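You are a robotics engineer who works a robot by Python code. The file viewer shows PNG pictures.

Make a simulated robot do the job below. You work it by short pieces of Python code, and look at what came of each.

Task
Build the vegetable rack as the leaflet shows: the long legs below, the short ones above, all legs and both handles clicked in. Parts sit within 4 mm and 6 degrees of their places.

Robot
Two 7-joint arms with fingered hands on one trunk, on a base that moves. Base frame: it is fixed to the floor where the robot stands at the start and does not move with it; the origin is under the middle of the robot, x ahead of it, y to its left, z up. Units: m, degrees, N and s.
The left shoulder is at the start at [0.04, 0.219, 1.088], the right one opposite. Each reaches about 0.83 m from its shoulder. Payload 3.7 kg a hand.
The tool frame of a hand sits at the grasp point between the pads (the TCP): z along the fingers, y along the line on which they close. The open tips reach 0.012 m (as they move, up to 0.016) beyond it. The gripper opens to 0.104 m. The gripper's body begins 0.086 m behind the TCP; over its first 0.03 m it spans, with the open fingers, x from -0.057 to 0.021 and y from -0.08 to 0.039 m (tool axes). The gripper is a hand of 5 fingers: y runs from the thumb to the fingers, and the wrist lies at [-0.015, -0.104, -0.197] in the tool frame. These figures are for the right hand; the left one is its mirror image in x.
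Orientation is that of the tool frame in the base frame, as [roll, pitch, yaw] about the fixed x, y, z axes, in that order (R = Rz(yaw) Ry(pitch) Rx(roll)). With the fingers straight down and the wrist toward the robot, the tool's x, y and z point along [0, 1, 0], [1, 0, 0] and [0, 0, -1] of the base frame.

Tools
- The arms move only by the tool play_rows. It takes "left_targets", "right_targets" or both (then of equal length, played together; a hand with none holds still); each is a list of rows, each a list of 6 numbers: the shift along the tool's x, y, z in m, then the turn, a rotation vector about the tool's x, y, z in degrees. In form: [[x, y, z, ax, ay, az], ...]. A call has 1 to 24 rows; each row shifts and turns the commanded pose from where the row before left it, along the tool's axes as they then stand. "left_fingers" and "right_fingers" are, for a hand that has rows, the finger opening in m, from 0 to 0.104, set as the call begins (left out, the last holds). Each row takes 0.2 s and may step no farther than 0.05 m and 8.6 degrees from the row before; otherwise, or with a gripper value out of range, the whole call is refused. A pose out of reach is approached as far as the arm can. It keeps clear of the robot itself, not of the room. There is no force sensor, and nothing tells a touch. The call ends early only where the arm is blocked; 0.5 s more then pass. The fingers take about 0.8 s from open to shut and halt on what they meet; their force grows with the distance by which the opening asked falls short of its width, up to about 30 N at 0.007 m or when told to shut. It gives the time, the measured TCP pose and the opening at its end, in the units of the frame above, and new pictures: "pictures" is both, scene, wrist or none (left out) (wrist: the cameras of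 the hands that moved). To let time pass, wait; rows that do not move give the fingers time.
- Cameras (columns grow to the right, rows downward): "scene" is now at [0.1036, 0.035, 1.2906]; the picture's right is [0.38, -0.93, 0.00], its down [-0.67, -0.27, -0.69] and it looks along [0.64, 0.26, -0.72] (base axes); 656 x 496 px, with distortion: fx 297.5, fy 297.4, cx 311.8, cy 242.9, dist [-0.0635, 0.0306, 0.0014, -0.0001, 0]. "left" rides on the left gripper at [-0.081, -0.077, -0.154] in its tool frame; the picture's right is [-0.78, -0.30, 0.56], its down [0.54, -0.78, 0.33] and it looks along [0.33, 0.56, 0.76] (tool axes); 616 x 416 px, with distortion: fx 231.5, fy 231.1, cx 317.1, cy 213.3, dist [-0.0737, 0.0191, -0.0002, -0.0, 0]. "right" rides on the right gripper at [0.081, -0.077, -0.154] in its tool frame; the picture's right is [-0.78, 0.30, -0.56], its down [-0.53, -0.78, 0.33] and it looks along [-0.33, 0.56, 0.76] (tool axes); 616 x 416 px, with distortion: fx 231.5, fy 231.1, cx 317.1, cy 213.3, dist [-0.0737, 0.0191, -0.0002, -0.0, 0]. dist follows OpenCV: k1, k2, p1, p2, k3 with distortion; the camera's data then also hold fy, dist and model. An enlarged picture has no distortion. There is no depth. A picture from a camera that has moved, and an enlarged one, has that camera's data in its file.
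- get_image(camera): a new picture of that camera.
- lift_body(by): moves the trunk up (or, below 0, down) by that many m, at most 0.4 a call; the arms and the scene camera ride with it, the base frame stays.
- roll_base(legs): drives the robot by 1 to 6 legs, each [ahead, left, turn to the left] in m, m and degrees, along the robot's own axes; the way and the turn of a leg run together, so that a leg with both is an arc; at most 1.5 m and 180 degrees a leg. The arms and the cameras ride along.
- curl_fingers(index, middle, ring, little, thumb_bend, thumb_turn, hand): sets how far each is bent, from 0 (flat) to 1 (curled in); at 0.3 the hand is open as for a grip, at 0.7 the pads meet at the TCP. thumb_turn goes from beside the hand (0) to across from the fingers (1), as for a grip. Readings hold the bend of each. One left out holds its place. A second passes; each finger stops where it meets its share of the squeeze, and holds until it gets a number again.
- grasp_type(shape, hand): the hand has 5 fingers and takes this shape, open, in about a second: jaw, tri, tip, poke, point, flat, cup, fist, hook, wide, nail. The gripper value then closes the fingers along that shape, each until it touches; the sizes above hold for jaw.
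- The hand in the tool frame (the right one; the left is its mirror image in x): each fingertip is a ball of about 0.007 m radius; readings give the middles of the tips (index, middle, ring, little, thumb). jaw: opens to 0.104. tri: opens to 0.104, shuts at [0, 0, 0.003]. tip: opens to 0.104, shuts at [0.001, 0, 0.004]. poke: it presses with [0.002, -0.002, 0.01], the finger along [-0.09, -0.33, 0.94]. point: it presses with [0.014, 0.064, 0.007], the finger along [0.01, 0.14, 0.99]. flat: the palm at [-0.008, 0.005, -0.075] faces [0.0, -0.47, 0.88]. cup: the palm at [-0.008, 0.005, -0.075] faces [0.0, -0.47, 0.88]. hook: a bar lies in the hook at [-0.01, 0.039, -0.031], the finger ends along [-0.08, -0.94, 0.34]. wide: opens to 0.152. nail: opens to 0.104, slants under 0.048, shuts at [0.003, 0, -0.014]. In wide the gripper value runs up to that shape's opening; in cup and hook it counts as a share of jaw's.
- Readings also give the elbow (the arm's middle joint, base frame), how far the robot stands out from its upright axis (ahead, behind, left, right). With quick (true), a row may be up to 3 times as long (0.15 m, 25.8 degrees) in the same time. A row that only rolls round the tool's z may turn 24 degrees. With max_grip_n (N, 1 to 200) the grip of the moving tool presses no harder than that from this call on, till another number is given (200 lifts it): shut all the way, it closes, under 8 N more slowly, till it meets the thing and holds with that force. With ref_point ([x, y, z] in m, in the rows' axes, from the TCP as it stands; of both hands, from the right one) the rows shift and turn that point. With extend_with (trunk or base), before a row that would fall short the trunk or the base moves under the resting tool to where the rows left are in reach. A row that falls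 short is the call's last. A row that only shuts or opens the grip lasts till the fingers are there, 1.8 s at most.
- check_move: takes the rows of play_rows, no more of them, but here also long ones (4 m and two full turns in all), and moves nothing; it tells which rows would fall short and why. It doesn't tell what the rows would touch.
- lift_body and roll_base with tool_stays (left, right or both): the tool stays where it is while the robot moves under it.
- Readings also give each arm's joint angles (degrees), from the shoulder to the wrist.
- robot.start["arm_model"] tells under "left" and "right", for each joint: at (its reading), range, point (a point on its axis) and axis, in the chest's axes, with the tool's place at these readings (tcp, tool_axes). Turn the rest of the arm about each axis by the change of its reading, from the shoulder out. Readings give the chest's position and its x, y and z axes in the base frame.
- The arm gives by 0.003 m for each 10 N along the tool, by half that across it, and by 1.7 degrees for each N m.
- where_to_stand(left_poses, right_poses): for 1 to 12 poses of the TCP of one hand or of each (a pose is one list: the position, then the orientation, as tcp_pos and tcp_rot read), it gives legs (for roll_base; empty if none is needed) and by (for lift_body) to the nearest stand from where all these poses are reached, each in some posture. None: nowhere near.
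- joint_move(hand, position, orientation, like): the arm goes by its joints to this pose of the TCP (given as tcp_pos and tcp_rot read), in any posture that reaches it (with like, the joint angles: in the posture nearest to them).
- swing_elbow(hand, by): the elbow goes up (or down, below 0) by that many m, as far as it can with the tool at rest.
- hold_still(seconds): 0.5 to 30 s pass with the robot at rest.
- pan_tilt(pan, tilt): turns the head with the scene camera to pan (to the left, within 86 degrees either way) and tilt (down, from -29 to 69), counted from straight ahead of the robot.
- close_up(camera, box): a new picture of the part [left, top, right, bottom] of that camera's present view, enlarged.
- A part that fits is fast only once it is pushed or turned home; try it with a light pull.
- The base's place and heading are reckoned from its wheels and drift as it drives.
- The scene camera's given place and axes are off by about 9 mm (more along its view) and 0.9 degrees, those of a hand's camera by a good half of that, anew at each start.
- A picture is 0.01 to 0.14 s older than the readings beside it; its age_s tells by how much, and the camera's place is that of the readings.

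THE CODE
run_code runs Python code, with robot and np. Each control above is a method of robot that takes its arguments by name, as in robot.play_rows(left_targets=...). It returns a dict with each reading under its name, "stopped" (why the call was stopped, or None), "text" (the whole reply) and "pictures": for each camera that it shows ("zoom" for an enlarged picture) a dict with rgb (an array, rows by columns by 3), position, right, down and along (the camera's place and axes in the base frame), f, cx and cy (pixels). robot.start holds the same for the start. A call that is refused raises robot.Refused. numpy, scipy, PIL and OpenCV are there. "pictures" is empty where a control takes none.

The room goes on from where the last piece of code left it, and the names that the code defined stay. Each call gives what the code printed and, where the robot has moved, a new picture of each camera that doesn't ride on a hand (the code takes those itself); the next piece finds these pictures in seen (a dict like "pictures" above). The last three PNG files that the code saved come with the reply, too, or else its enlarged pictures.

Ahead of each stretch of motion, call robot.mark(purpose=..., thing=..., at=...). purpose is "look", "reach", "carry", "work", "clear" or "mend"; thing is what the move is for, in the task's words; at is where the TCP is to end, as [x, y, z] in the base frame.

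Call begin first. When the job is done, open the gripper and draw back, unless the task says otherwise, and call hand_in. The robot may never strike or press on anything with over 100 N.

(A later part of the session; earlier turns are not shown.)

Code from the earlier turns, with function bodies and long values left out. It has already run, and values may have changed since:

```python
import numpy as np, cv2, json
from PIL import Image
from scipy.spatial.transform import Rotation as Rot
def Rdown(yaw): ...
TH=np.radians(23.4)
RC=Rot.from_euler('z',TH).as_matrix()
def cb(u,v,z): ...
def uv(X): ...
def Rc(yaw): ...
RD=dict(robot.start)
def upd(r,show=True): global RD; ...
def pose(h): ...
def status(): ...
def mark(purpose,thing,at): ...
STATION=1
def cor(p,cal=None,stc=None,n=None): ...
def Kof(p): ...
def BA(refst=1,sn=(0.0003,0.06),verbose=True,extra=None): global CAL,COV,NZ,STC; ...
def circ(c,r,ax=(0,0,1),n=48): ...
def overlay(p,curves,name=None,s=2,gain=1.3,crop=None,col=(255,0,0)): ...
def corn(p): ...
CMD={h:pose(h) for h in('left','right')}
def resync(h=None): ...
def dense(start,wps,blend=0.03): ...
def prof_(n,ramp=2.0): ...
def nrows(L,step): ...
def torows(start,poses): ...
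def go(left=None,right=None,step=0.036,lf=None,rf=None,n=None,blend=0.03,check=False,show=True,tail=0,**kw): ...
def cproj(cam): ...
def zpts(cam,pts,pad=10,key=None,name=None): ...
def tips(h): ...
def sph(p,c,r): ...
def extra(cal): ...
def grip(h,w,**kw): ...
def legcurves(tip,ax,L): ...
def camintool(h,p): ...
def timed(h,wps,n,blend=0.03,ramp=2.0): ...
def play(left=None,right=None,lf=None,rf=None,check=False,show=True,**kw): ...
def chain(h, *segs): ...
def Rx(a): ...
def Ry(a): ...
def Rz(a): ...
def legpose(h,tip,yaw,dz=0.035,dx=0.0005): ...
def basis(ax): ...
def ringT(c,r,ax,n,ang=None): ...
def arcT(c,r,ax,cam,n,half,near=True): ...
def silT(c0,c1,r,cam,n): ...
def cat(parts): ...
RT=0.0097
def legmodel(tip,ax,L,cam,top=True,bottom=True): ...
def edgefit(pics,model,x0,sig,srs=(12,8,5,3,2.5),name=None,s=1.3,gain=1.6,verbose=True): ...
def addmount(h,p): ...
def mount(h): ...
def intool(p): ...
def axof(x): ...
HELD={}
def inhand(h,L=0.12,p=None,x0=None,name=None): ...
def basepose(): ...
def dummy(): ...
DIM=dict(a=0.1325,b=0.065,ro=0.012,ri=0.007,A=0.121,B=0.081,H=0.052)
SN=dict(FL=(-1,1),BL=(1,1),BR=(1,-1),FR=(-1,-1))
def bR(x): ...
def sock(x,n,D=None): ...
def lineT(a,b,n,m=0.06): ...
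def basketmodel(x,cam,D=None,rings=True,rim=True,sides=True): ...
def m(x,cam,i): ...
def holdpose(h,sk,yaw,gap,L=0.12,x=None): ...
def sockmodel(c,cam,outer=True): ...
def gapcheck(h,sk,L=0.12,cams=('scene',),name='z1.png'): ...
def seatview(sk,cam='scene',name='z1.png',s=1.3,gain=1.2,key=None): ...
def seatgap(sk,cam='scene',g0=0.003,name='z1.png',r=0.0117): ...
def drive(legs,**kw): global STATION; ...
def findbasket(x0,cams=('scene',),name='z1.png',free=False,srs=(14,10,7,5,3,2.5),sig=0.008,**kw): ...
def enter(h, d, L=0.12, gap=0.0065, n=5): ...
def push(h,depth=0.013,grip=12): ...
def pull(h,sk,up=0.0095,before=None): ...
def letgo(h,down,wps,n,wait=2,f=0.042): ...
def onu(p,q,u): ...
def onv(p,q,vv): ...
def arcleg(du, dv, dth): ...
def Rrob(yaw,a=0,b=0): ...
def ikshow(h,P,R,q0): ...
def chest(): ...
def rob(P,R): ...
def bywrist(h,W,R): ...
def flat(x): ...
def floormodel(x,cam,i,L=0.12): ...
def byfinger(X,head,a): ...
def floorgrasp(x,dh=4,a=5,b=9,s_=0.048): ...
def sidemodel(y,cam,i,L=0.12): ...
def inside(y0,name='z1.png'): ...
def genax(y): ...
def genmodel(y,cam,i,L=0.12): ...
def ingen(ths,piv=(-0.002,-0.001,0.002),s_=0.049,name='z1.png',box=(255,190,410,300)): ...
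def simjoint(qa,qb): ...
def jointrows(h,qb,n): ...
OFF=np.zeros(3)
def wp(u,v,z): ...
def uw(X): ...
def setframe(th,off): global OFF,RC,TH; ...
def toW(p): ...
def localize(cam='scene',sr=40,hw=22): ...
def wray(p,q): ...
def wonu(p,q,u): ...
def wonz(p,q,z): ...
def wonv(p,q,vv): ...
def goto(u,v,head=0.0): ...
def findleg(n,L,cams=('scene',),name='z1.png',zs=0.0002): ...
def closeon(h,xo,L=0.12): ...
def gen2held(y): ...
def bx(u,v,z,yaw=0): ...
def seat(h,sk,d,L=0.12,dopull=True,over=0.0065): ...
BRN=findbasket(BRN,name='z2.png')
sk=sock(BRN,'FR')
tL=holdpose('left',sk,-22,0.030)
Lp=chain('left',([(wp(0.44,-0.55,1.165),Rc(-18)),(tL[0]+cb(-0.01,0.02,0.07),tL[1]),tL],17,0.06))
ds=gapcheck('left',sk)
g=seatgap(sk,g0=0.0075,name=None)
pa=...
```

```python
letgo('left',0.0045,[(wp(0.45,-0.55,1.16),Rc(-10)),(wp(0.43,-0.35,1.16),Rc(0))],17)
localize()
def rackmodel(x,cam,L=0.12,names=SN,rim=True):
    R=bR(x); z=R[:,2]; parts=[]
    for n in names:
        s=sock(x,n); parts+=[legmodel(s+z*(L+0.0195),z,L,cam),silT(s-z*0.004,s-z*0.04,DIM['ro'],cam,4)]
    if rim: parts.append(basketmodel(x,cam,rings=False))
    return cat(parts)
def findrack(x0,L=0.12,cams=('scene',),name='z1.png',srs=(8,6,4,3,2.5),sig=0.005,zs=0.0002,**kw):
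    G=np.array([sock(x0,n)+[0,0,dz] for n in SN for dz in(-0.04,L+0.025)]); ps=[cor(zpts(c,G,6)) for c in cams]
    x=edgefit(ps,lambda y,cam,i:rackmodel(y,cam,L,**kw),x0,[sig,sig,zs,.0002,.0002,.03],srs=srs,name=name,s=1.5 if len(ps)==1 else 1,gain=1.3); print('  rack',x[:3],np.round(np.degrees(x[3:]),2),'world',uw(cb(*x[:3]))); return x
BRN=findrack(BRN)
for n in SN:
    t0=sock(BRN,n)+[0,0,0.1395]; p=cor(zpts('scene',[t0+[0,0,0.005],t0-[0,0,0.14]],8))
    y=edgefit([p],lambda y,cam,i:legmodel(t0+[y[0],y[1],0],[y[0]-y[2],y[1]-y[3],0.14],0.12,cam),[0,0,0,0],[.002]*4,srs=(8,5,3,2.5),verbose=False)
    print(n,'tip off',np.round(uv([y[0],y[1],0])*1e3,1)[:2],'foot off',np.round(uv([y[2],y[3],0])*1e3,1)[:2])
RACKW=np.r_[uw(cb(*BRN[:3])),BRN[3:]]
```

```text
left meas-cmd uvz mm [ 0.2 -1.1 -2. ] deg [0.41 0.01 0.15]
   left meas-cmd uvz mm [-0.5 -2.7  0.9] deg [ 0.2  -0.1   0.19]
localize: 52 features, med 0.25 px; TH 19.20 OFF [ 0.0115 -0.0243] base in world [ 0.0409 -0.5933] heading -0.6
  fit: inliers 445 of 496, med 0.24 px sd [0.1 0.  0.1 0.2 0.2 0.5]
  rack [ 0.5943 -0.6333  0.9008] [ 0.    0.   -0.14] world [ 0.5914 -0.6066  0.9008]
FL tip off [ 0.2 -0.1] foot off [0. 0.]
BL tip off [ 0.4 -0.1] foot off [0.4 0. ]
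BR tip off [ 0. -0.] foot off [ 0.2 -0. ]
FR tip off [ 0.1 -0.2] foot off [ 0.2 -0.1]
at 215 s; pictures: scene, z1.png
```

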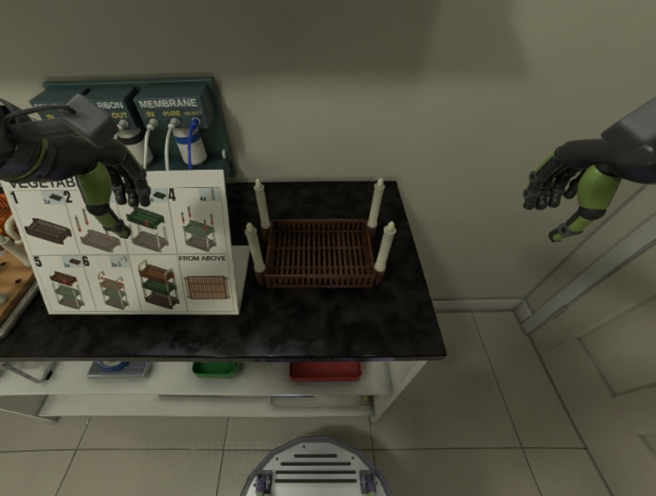

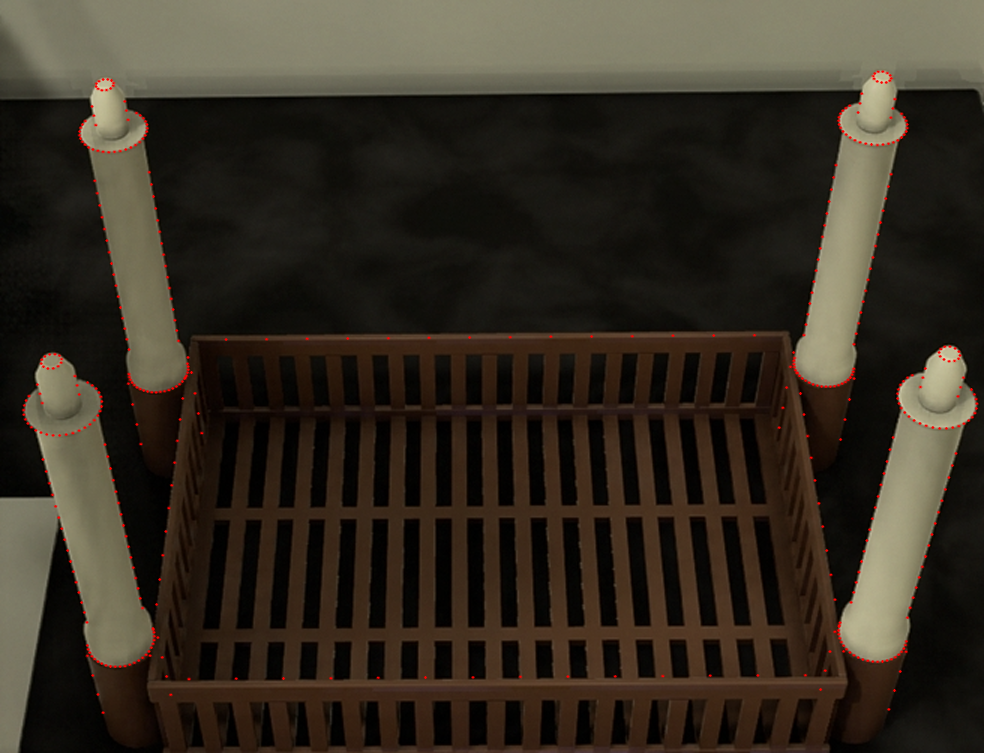

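```python
THING='green basket'
mark('reach','green basket',wp(0.41,0.41,0.895))
goto(0.02,0.335)
upd(robot.pan_tilt(pan=-4,tilt=52),False)
s=cor(cproj('scene')); overlay(s,[basketmodel(bx(0.49,0.3405,0.9045),s['position'])[0]],'z2.png',s=1.5)
GRN=findbasket(bx(0.49,0.3405,0.9045),srs=(30,22,14,10,7,5,3),sig=0.02,rim=False)
```

```text
t 220.2 base [-0.0865, 0.3099, 17.8] chest z 1.2297
  left uvz [0.4142 0.5523 1.1601] rot [ 0.2 -0.1 -0.8] w 0.0407 q [ 91  67 -60 133  78 -97  62] elb [0.21 0.82 1.24]
  right uvz [0.3958 0.0056 1.1586] rot [ 0.2 -0.2 -0.9] w 0.0425 q [ 105   82  -76  132  -97   86 -131] elb [ 0.11 -0.21  1.25]
  base uv [0.0202 0.3211] station 11
  fit: inliers 100 of 128, med 0.60 px sd [0.2 0.1 0.1 0.1 0.1 0.9]
  basket [0.4979 0.3096 0.9045] [ 0.   -0.   -0.91]
at 221 s; pictures: scene, z2.png, z1.png
```

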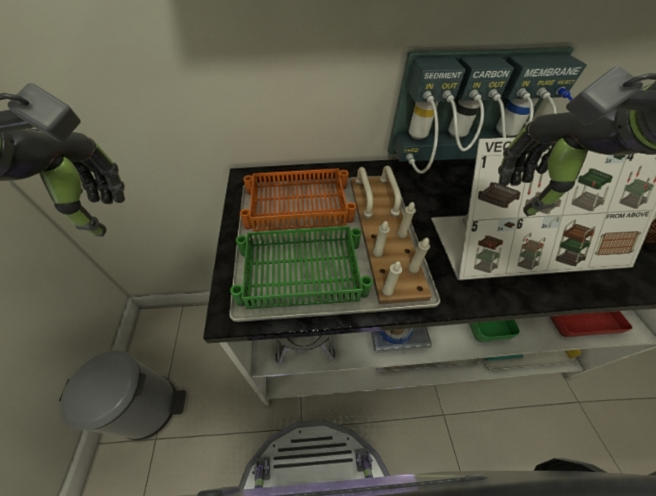

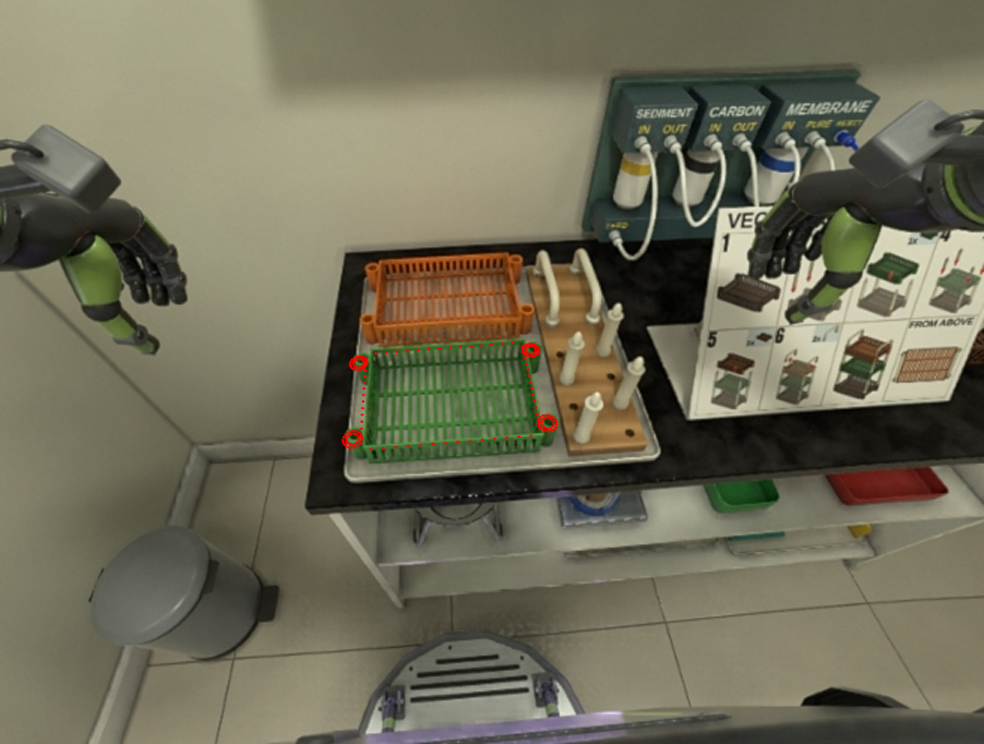

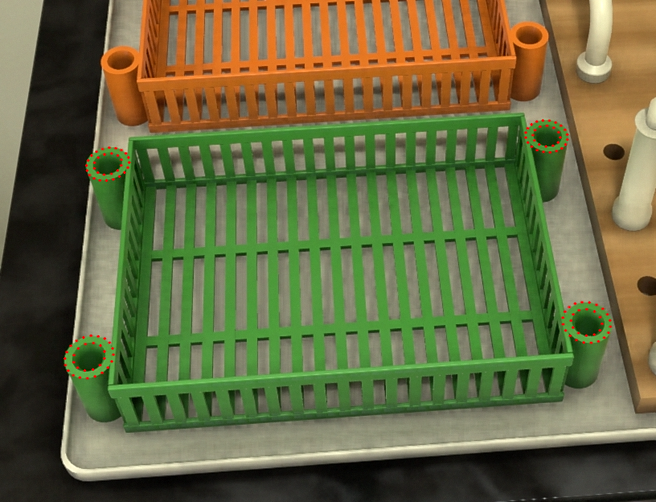

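```python
localize()
GRN=findbasket(bx(0.49,0.3405,0.9045),srs=(14,10,7,5,3),rim=False,name=None)
G=np.array([sock(GRN,n) for n in SN]); pS=cor(zpts('scene',G,14)); pL=cor(zpts('left',G,14)); pR=cor(zpts('right',G,14))
R=bR(GRN); c=cb(*GRN[:3])
pf=cor(zpts('scene',[sock(GRN,'FR')+[0,0,0.01],sock(GRN,'FR')+cb(-0.03,0.06,-0.055)],6)); pb=cor(zpts('scene',[sock(GRN,'BR')+cb(0.03,-0.01,0.01),sock(GRN,'BR')+cb(0.0,0.06,-0.055)],6))
def rect(A,B,z,n=60):
    C=[c+R@[SN[k][0]*B,SN[k][1]*A,z] for k in SN]; return np.vstack([lineT(C[i],C[(i+1)%4],n,0)[0] for i in range(4)])
cv=[rect(0.1203,0.085,0),rect(0.1163,0.081,0),rect(0.1203,0.085,-0.05)]+[circ(sock(GRN,n)-[0,0,z],DIM['ro'],n=20) for n in SN for z in(0,0.05)]
a=overlay(pf,cv,s=1.3,gain=1.3); b=overlay(pb,cv,s=1.3,gain=1.3); Image.fromarray(np.hstack([a,b])).save('z1.png')
overlay(pR,cv,'z2.png',s=1.5); overlay(pL,cv,'z3.png',s=1.5)
```

```text
localize: 47 features, med 0.14 px; TH 18.30 OFF [ 0.0093 -0.0206] base in world [0.0127 0.344 ] heading -0.4
  fit: inliers 98 of 128, med 0.62 px sd [0.2 0.2 0.1 0.1 0.1 0.9]
  basket [0.493  0.3172 0.9046] [ 0.   -0.   -0.02]
at 221 s; pictures: z1.png, z2.png, z3.png
```

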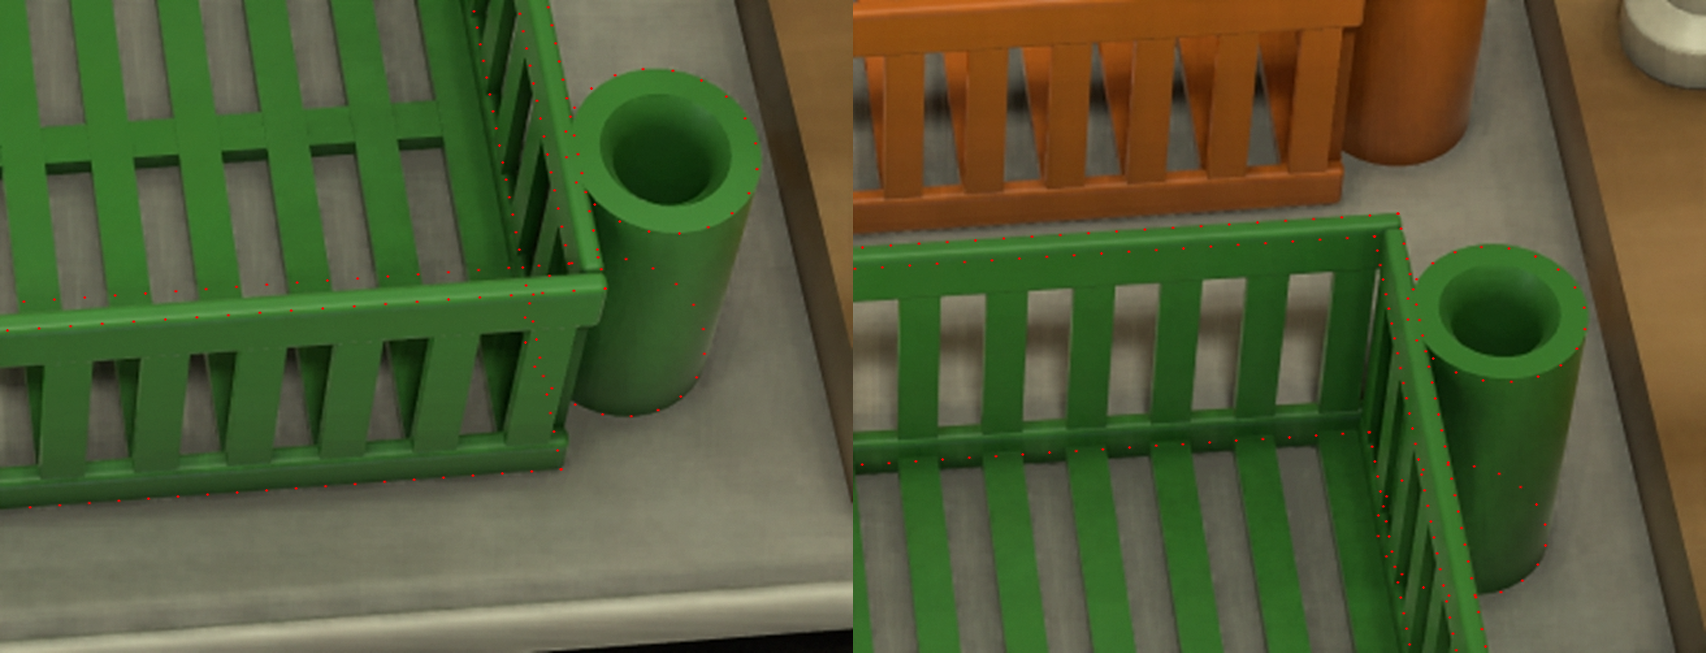

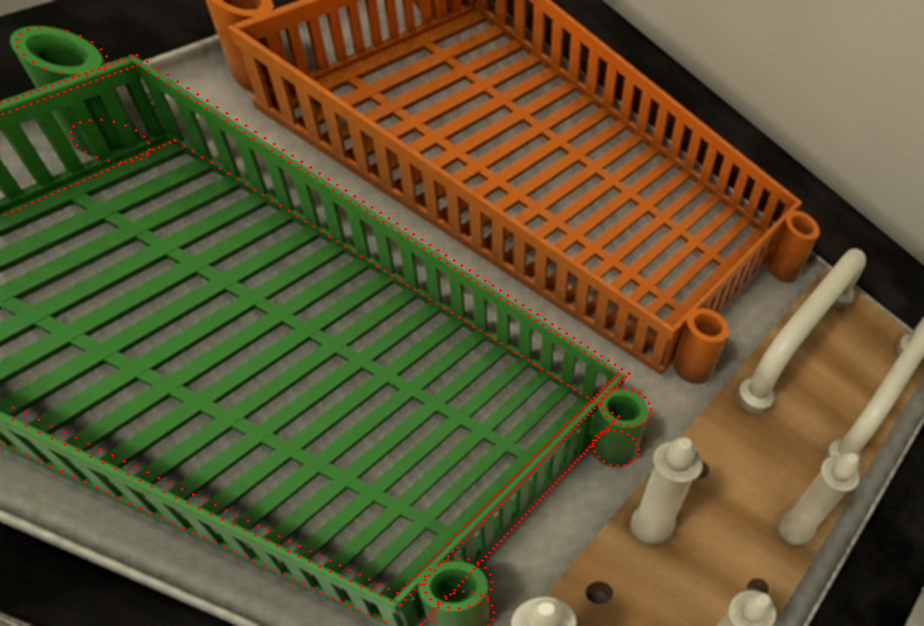

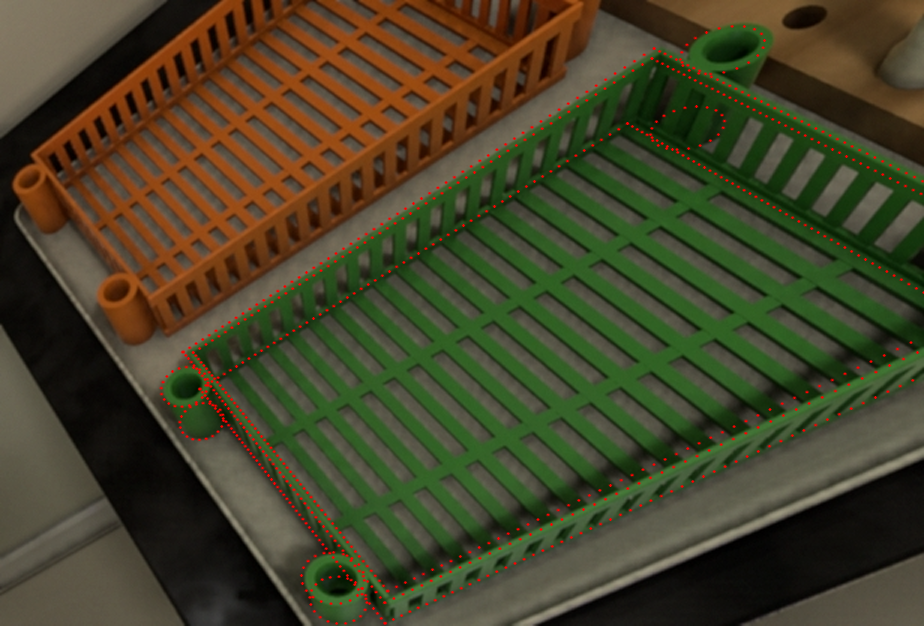

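```python
DIM.update(A=0.1201,B=0.085,ro=0.0123,ri=0.008,H=0.05,t=0.003)
def basketmodel(x,cam,D=None,rings=True,rim=True,bottom=True,names=SN):
    D=D or DIM; R=bR(x); c=cb(*x[:3]); z=R[:,2]; parts=[]; cl=R.T@(cam-c); A,B,t,H=D['A'],D['B'],D['t'],D['H']
    if rings:
        for n in names:
            s=sock(x,n,D); parts+=[ringT(s,D['ro'],z,20),ringT(s,D['ri'],z,12),silT(s-z*0.004,s-z*0.046,D['ro'],cam,4),arcT(s-z*H,D['ro'],z,cam,8,75)]
    if rim:
        for axi,half,other in((0,B,A),(1,A,B)):
            for sg in(1,-1):
                outside=sg*cl[axi]>half
                def ln(d,zz,n):
                    a=np.zeros(3);b=np.zeros(3);a[axi]=b[axi]=sg*d;a[1-axi]=-other;b[1-axi]=other;a[2]=b[2]=zz; return lineT(c+R@a,c+R@b,n)
                parts.append(ln(half-t+0.0003 if outside else half-0.0003,-0.0002,18))
                if outside and bottom: parts.append(ln(half,-H,18))
    return cat(parts)
GRN=findbasket(GRN,srs=(5,3,2.5),name=None); print(uw(cb(*GRN[:3])))
ORG=findbasket(bx(0.704,0.338,0.9045),srs=(14,10,7,5,3),name='z2.png'); ORGW=np.r_[uw(cb(*ORG[:3])),ORG[3:]]; print(ORGW)
def wallgrips(x,dv=0.058,depth=0.008,aR=0,aL=0):
    R=bR(x); c=cb(*x[:3]); w=DIM['B']-0.0015
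    return {'left':(c+R@[-w+0.0005,dv,-depth],R@Rdown(0)@Rx(aL)),'right':(c+R@[w+0.0005,-dv,-depth],R@Rdown(0)@Rx(aR))}
resync(); g=wallgrips(GRN)
Lp=chain('left',([(g['left'][0]+[0,0,0.10],g['left'][1]),g['left']],17,0.08))
Rp=chain('right',([(wp(0.50,0.22,1.12),g['right'][1]),(g['right'][0]+[0,0,0.09],g['right'][1]),g['right']],17,0.06))
r=play(Lp,Rp,check=True)
```

```text
fit: inliers 199 of 282, med 0.74 px sd [0.1 0.1 0.1 0.1 0.1 0.8]
  basket [0.4928 0.317  0.9046] [ 0. -0. -0.]
[0.4904 0.3394 0.9046]
  fit: inliers 179 of 282, med 0.78 px sd [0.2 0.1 0.1 0.1 0.1 0.9]
  basket [0.7092 0.3152 0.9046] [ 0.   -0.    0.04]
[ 0.7069  0.3376  0.9046  0.     -0.      0.0006]
every row is in reach
left fingertips at the last pose, as now bent (base frame): [[0.299, 0.488, 0.893], [0.293, 0.504, 0.893], [0.29, 0.52, 0.897], [0.285, 0.535, 0.909], [0.243, 0.476, 0.894]]
right fingertips at the last pose, as now bent (base frame): [[0.491, 0.441, 0.892], [0.497, 0.425, 0.892], [0.502, 0.409, 0.895], [0.509, 0.396, 0.908], [0.439, 0.417, 0.893]]
at 221 s; pictures: scene, z2.png
```

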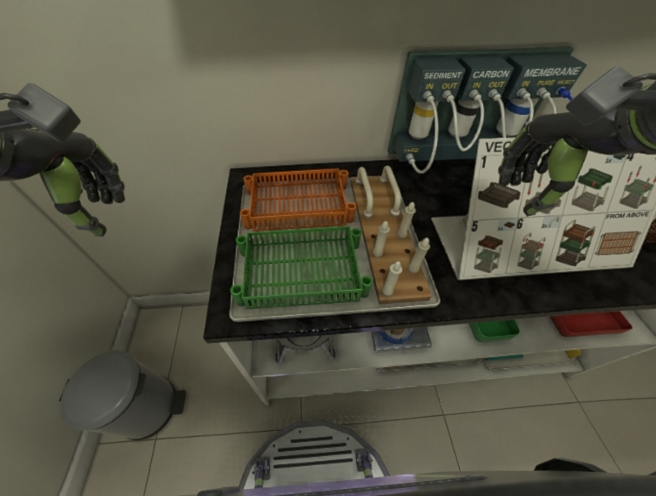

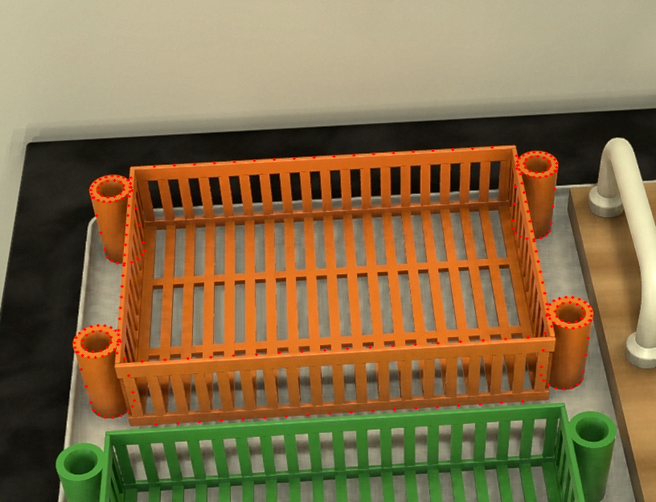

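```python
play(Lp,Rp,lf=0.028,rf=0.028)
def handviews(x,name='z1.png',gain=1.7):
    outs=[]
    for h in('left','right'):
        p=cor(zpts(h,tips(h),45)); outs.append(overlay(p,[basketmodel(x,p['position'])[0]],s=1.1,gain=gain))
    Image.fromarray(np.hstack(outs)).save(name)
handviews(GRN)
def wallintool(x):
    R=bR(x); c=cb(*x[:3])
    for h,sg in(('left',-1),('right',1)):
        P,Rh=pose(h); l=R.T@(P-c); print(h,'TCP in basket frame',np.round(l*1e3,1),'off wall mm %.1f'%((l[0]-sg*(DIM['B']-0.0015))*1e3))
wallintool(GRN)
```

```text
t 225.6 base [-0.0866, 0.31, 17.9] chest z 1.2302
  left uvz [0.4088 0.3765 0.8963] rot [0.1 0.1 0. ] w 0.0277 q [ 65  31 -94 125  26 -92  95] elb [0.31 0.68 1.11]
  right uvz [0.5777 0.257  0.8958] rot [0.  0.1 0.1] w 0.0274 q [  77   25  -97   90 -139   66 -101] elb [ 0.34 -0.01  1.16]
   left meas-cmd uvz mm [-1.   1.5 -0.3] deg [0.1  0.1  0.01]
   right meas-cmd uvz mm [ 0.9 -1.9 -0.8] deg [-0.    0.1   0.11]
left TCP in basket frame [-84.   59.5  -8.3] off wall mm -0.5
right TCP in basket frame [ 84.9 -59.9  -8.8] off wall mm 1.4
at 226 s; pictures: scene, z1.png
```

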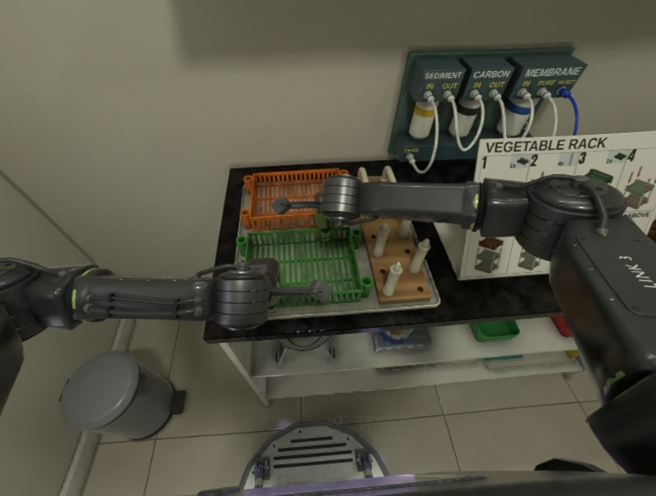

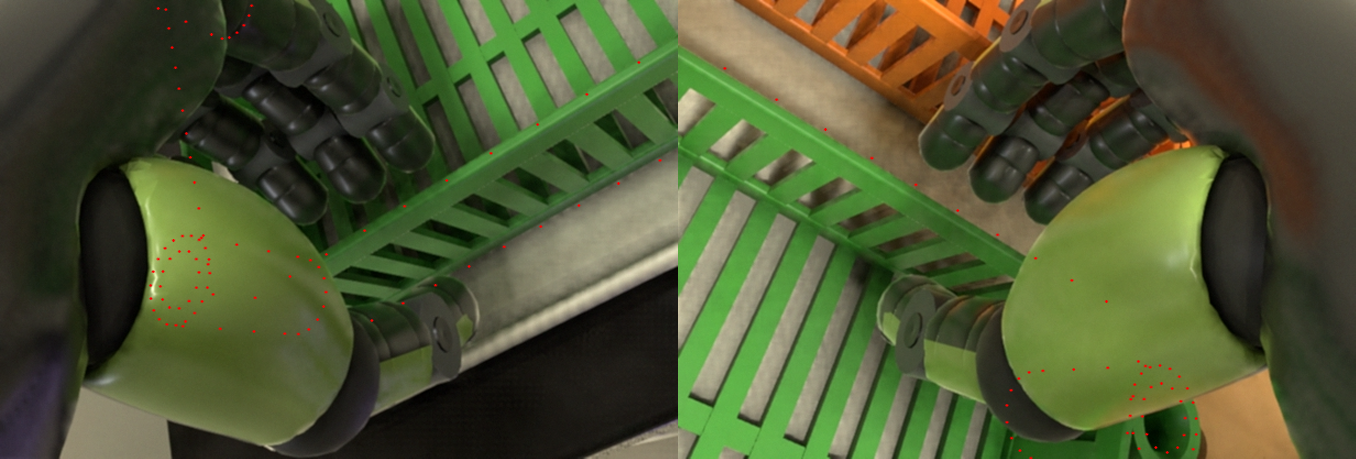

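```python
pl_=(CMD['left'][0]+cb(0.0008,0,0),CMD['left'][1]); pr_=(CMD['right'][0]+cb(-0.002,0,0),CMD['right'][1])
play([pl_]*4,[pr_]*4,lf=0.0,rf=0.0,max_grip_n=12,show=False)
print(RD['left_fingertips'],RD['right_fingertips'])
def both(T,n,ramp=2.0,blend=0.04):
    # T: list of (position, rotation) waypoints of the carried frame BF; both hands ride rigidly with it
    keep=CMD.get('B'); ps=timed('B',T,n,blend,ramp); p0,R0=CMD['B']
    out={h:[(p+R@R0.T@(CMD[h][0]-p0),R@R0.T@CMD[h][1]) for p,R in ps] for h in('left','right')}
    return out,ps[-1]
def carry(T,n,check=False,**kw):
    o,last=both(T,n); r=play(o['left'],o['right'],check=check,**kw)
    if not check: CMD['B']=last
    return r
CMD['B']=(cb(*GRN[:3]),bR(GRN))
mark('carry','green basket',wp(0.508,-0.548,1.063))
carry([(CMD['B'][0]+[0,0,0.025],)],4,show=False)
def heldbasket(x0,cams=('scene','left','right'),name='z1.png',srs=(10,7,5,3,2.5)):
    G=np.array([sock(x0,n)+[0,0,dz] for n in SN for dz in(0,-0.05)]); ps=[cor(zpts(c,G,10)) for c in cams]
    x=edgefit(ps,lambda y,cam,i:basketmodel(y,cam),x0,[.004,.004,.004,.04,.04,.03],srs=srs,gain=1.4)
    if name:
        o=[overlay(p,[basketmodel(x,p['position'])[0]],s=1,gain=1.4) for p in ps]; o=[cv2.resize(a,(int(a.shape[1]*416/a.shape[0]),416)) for a in o]; Image.fromarray(np.hstack(o)).save(name)
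    print('  held basket',x[:3],np.round(np.degrees(x[3:]),2),'vs expected mm',np.round((x[:3]-x0[:3])*1e3,1)); return x
def Bx(): return np.r_[uv(CMD['B'][0]),Rot.from_matrix(RC.T@CMD['B'][1]).as_rotvec()]
xb=heldbasket(Bx())
```

```text
left meas-cmd uvz mm [-1.3  1.5  0.2] deg [-0.    0.    0.01]
   right meas-cmd uvz mm [ 0.2 -2.9  0.6] deg [0.1  0.1  0.11]
[[-0.0064, 0.0058, 0.0053], [0.0111, 0.0062, 0.005], [0.0276, 0.0057, 0.0003], [0.0424, 0.006, -0.0128], [-0.0002, -0.0101, 0.0035]] [[0.0064, 0.0065, 0.0041], [-0.0115, 0.0056, 0.0053], [-0.0287, 0.0064, 0.001], [-0.0433, 0.0074, -0.0118], [0.0004, -0.0087, 0.0039]]
   left meas-cmd uvz mm [-0.3  0.6  0.2] deg [ 0.1   0.2  -0.09]
   right meas-cmd uvz mm [ 1.  -1.8 -0.6] deg [0.1  0.1  0.31]
  fit: inliers 328 of 828, med 0.77 px sd [0.1 0.1 0.1 1.4 1.4 0.9]
  held basket [0.4917 0.3172 0.9311] [ 0.74 -0.91  0.24] vs expected mm [-1.1  0.2  1.5]
at 228 s; pictures: scene, z1.png
```

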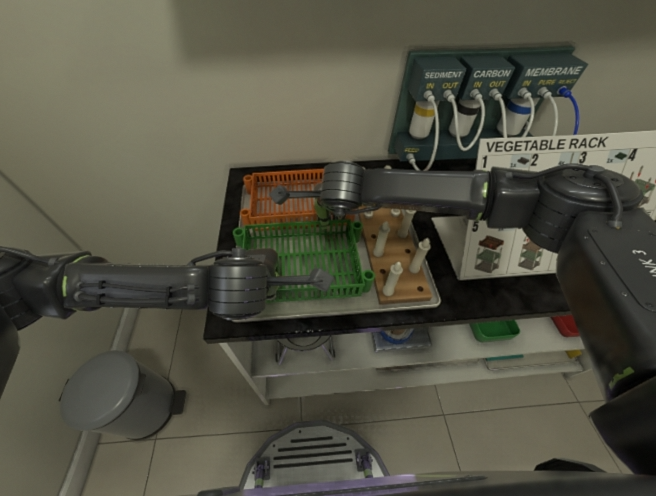

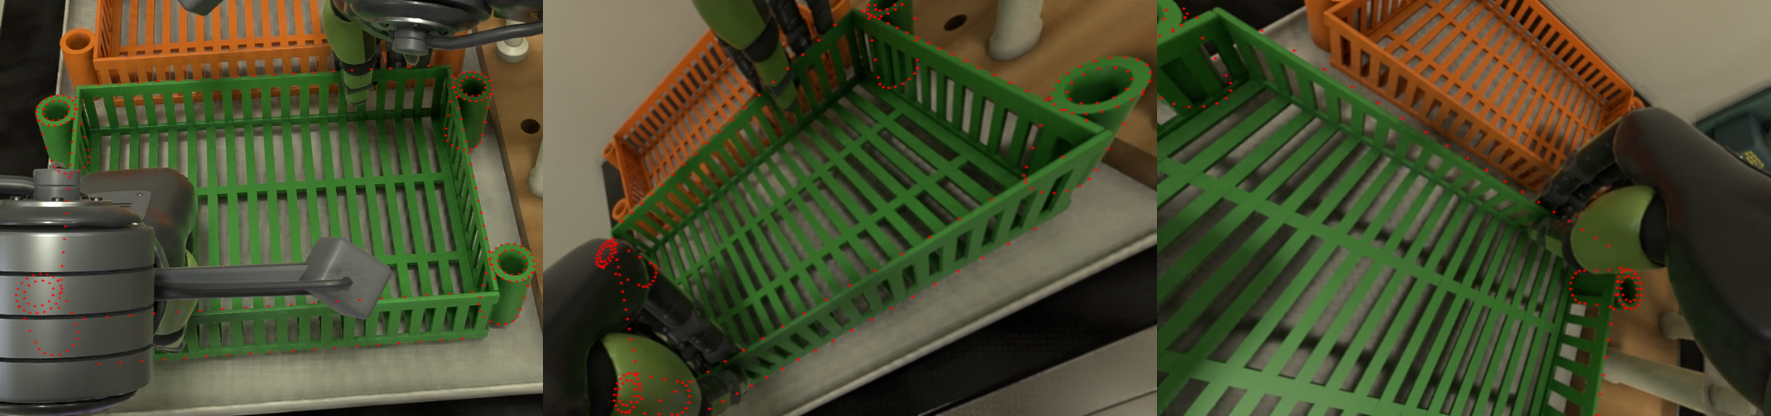

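```python
T=[(CMD['B'][0]+[0,0,0.12],),(wp(0.465,0.34,1.175),)]
r=carry(T,11,check=True)
def driveB(fn,*a):
    P0,R0=CMD['left']; rel=(R0.T@(CMD['B'][0]-P0),R0.T@CMD['B'][1]); relR=(R0.T@(CMD['right'][0]-P0),R0.T@CMD['right'][1])
    fn(*a); P1,R1=CMD['left']; CMD['B']=(P1+R1@rel[0],R1@rel[1]); CMD['right']=(P1+R1@relR[0],R1@relR[1])
if r['text'].startswith('every row'):
    carry(T,11)
    driveB(goto,0.04,-0.606)
    upd(robot.pan_tilt(pan=0,tilt=50),False)
    s=cor(cproj('scene')); x0=np.r_[uv(wp(*RACKW[:3])),RACKW[3:]]
    overlay(s,[rackmodel(x0,s['position'])[0]],'z1.png',s=1.8)
```

```text
every row is in reach
left fingertips at the last pose, as now bent (base frame): [[0.252, 0.473, 1.163], [0.248, 0.49, 1.164], [0.242, 0.505, 1.166], [0.236, 0.52, 1.179], [0.238, 0.475, 1.164]]
right fingertips at the last pose, as now bent (base frame): [[0.445, 0.425, 1.163], [0.45, 0.41, 1.162], [0.455, 0.395, 1.166], [0.458, 0.379, 1.178], [0.433, 0.416, 1.163]]
t 231.4 base [-0.0866, 0.31, 17.9] chest z 1.2284
  left uvz [0.3843 0.3761 1.1682] rot [ 0.2  0.2 -0.2] w 0.0001 q [ 110   30  -79  128   81 -101   96] elb [0.32 0.68 1.33]
  right uvz [0.5502 0.2579 1.167 ] rot [0.1 0.2 0.2] w 0.0 q [ 103   26  -82   97 -111   89 -112] elb [ 0.34 -0.02  1.3 ]
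   left meas-cmd uvz mm [-0.9  0.5  1.2] deg [ 0.2   0.2  -0.19]
   right meas-cmd uvz mm [ 0.8 -1.6 -0. ] deg [0.1  0.2  0.21]
Traceback (most recent call last):
  File "code107", line 6, in driveB
    fn(*a); P1,R1=CMD['left']; CMD['B']=(P1+R1@rel[0],R1@rel[1]); CMD['right']=(P1+R1@relR[0],R1@relR[1])
    ~~^^^^
  File "code91", line 3, in goto
    b=uw(basepose()[0]); return drive([arcleg(u-b[0],v-b[1],head-(RD['robot x, y, heading'][2]-np.degrees(TH)))])
                                ~~~~~^^^^^^^^^^^^^^^^^^^^^^^^^^^^^^^^^^^^^^^^^^^^^^^^^^^^^^^^^^^^^^^^^^^^^^^^^^^^
  File "code50", line 10, in drive
    err={h:pose(h)[0]-CMD[h][0] for h in CMD}; rel={h:pose(h)[1].T@CMD[h][1] for h in CMD}
           ~~~~^^^
  File "code14", line 16, in pose
    def pose(h): return np.array(RD[h+'_tcp_pos'],float),Rot.from_euler('xyz',RD[h+'_tcp_rot'],degrees=True).as_matrix()
                                 ~~^^^^^^^^^^^^^^
KeyError: 'B_tcp_pos'
at 231 s; pictures: scene
```

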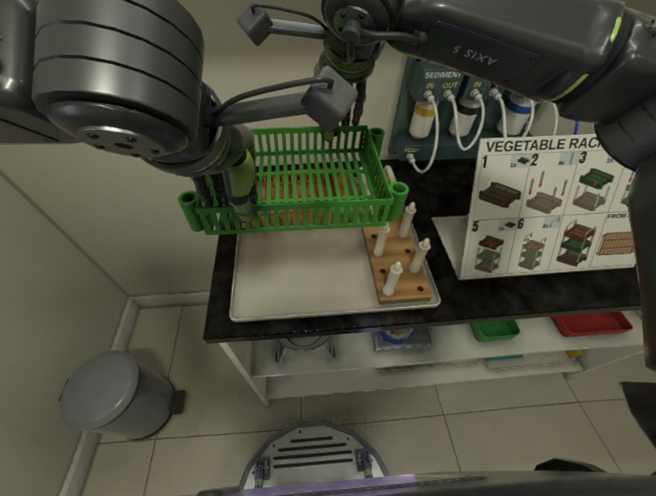

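```python
HS=('left','right')
def drive(legs,**kw):
    global STATION
    err={h:pose(h)[0]-CMD[h][0] for h in HS}; rel={h:pose(h)[1].T@CMD[h][1] for h in HS}
    r=upd(robot.roll_base(legs=legs,**kw),False)
    for h in HS: p,R=pose(h); CMD[h]=(p-np.clip(err[h],-0.001,0.001)*0.6,R@rel[h])
    STATION+=1; status(); print('  base world',uw(basepose()[0])[:2],'station',STATION); return r
driveB(goto,0.04,-0.606)
upd(robot.pan_tilt(pan=0,tilt=50),False)
s=cor(cproj('scene')); x0=np.r_[uv(wp(*RACKW[:3])),RACKW[3:]]
overlay(s,[rackmodel(x0,s['position'])[0]],'z1.png',s=1.8)
```

```text
t 236.6 base [0.2527, -0.593, 18.4] chest z 1.2279
  left uvz [ 0.4255 -0.589   1.1692] rot [0.2 0.2 0.1] w 0.0001 q [ 110   30  -79  129   81 -101   96] elb [ 0.36 -0.28  1.33]
  right uvz [ 0.5912 -0.707   1.1663] rot [0.1 0.2 0.4] w 0.0 q [ 103   26  -82   97 -111   89 -112] elb [ 0.38 -0.99  1.3 ]
  base world [ 0.0514 -0.6199] station 12
at 238 s; pictures: scene, z1.png
```

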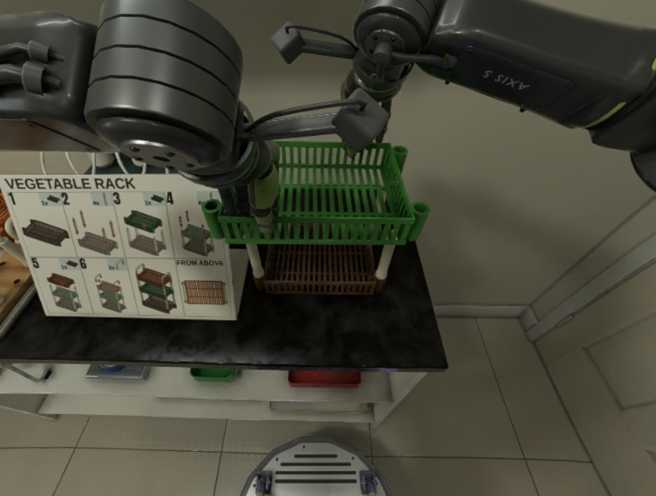

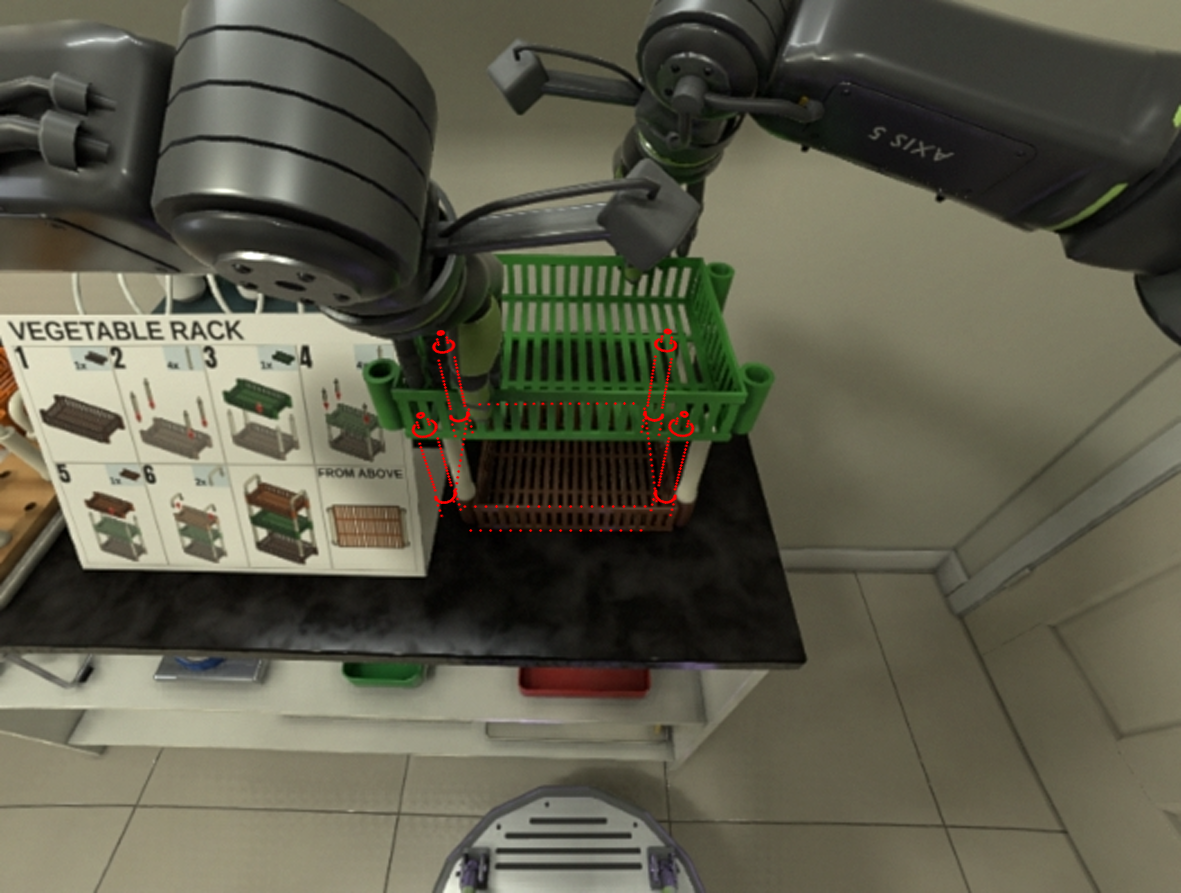

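```python
setframe(TH,(OFF+cb(0,-0.025,0))[:2]); localize()
def wx(W): return np.r_[uv(wp(*W[:3])),W[3:]]
x0=wx(RACKW)
def frontmodel(x,cam,i,L=0.12):
    R=bR(x); z=R[:,2]; c=cb(*x[:3]); parts=[]
    for n in('FL','FR'):
        s=sock(x,n); parts+=[silT(s+z*0.015,s+z*0.085,RT,cam,14),arcT(s,0.0117,z,cam,16,90),silT(s-z*0.004,s-z*0.04,DIM['ro'],cam,4)]
    parts.append(lineT(c+R@[-DIM['B'],-DIM['A'],-0.05],c+R@[-DIM['B'],DIM['A'],-0.05],20)); return cat(parts)
p=cor(zpts('scene',[sock(x0,n)+[0,0,dz] for n in('FL','FR') for dz in(-0.06,0.1)],10))
BRN=edgefit([p],frontmodel,x0,[.003,.003,.0002,.0002,.0002,.01],srs=(9,6,4,3),name='z2.png',s=1.2); print(BRN[:3],np.degrees(BRN[3:]),'vs leaflet fix',(BRN-x0)[:3]*1e3)
xb=heldbasket(Bx())
xs=heldbasket(xb,cams=('scene',),name=None,srs=(4,3,2.5))
```

```text
localize: 65 features, med 0.31 px; TH 17.27 OFF [ 0.0251 -0.0309] base in world [ 0.0505 -0.6039] heading 1.1
  fit: inliers 113 of 124, med 0.22 px sd [0.2 0.1 0.2 0.2 0.2 1.5]
[ 0.606  -0.6437  0.9009] [ 0.0032  0.0003 -0.1616] vs leaflet fix [-0.1897 -0.1626  0.027 ]
  fit: inliers 320 of 828, med 0.70 px sd [0.1 0.1 0.1 1.3 1.1 1. ]
  held basket [ 0.5189 -0.6362  1.1774] [ 1.14 -0.47  0.87] vs expected mm [-1.1  1.4  0.8]
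  fit: inliers 190 of 282, med 0.37 px sd [0.2 0.1 0.2 1.8 1.5 1.7]
  held basket [ 0.5182 -0.6366  1.1783] [ 1.78 -0.69  1.48] vs expected mm [-0.7 -0.3  0.9]
at 238 s; pictures: z2.png, z1.png
```

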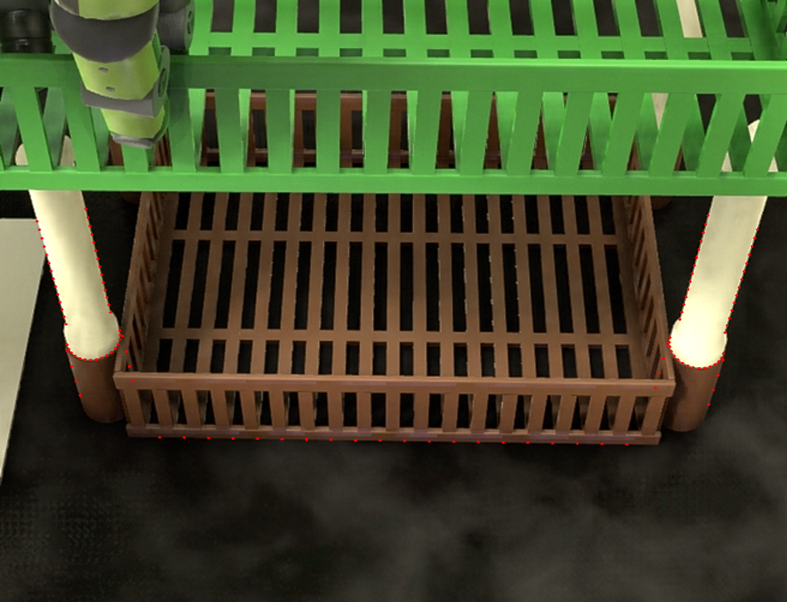

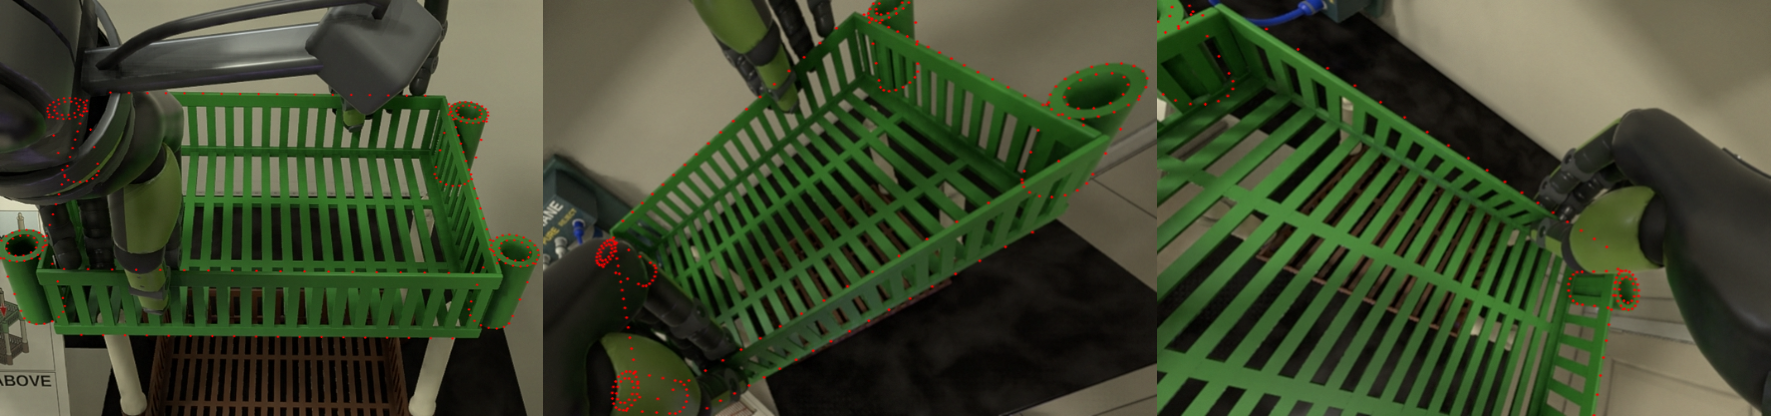

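```python
xm=(2*xs+xb)/3
CMD['B']=(cb(*xm[:3]),bR(xm))
def above(xr,dz): return (cb(*xr[:3])+[0,0,dz],bR(np.r_[xr[:3],0,0,xr[5]]))
hv=above(BRN,0.1395+0.010+0.05)
T=[(hv[0]+[0,0,0.035],hv[1]),hv]
r=carry(T,9,check=True)
if r['text'].startswith('every row'): carry(T,9)
xb=heldbasket(Bx(),name=None)
xs=heldbasket(xb,cams=('scene',),name=None,srs=(4,3,2.5))
def pincheck(xs,xr,L=0.12,name='z1.png'):
    outs=[]
    for n in SN:
        pin=sock(xr,n)+[0,0,L+0.0195]; hole=sock(xs,n)-bR(xs)[:,2]*0.05; print('  ',n,'pin-hole uvz mm',np.round(uv(pin-hole)*1e3,1))
        if n in('FL','FR','BR'):
            p=cor(zpts('scene',[pin-[0,0,0.035],hole+[0,0,0.055]],12)); o=overlay(p,[basketmodel(xs,p['position'],rim=False,names=[n])[0],legmodel(pin,[0,0,1],L,p['position'])[0]],s=1,gain=1.3); outs.append(o[:,110:-110])
    Image.fromarray(np.hstack(outs)).save(name)
pincheck(xs,BRN)
```

```text
every row is in reach
left fingertips at the last pose, as now bent (base frame): [[0.68, -0.407, 1.086], [0.676, -0.391, 1.086], [0.671, -0.374, 1.089], [0.666, -0.36, 1.101], [0.666, -0.406, 1.087]]
right fingertips at the last pose, as now bent (base frame): [[0.872, -0.459, 1.086], [0.877, -0.476, 1.086], [0.882, -0.491, 1.09], [0.884, -0.506, 1.103], [0.861, -0.468, 1.087]]
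t 239.9 base [0.2526, -0.5926, 18.4] chest z 1.2258
  left uvz [ 0.5243 -0.5843  1.0904] rot [-1.6  0.9 -0.2] w 0.0001 q [ 99  31 -88 117  64 -88  86] elb [ 0.38 -0.27  1.27]
  right uvz [ 0.6902 -0.7022  1.0891] rot [-1.5  0.7  0. ] w 0.0 q [  96   21  -87   78 -117   78 -120] elb [ 0.41 -0.95  1.26]
   left meas-cmd uvz mm [-1.1  2.7  0.1] deg [-0.04  0.27 -0.08]
   right meas-cmd uvz mm [ 0.8  1.  -2.5] deg [0.06 0.07 0.13]
  fit: inliers 344 of 828, med 0.76 px sd [0.1 0.1 0.1 1.1 1.2 0.8]
  held basket [ 0.6061 -0.6437  1.1   ] [ 0.47 -0.48  0.16] vs expected mm [ 0.1 -0.  -0.3]
  fit: inliers 190 of 282, med 0.45 px sd [0.3 0.1 0.2 1.7 1.6 1.6]
  held basket [ 0.605  -0.6435  1.1007] [ 0.47 -0.31  0.11] vs expected mm [-1.1  0.2  0.7]
   FL pin-hole uvz mm [  1.3  -0.3 -11.1]
   BL pin-hole uvz mm [  1.3  -0.9 -11.8]
   BR pin-hole uvz mm [ 0.1 -0.9 -9.6]
   FR pin-hole uvz mm [ 0.1 -0.3 -8.9]
at 240 s; pictures: scene, z1.png
```

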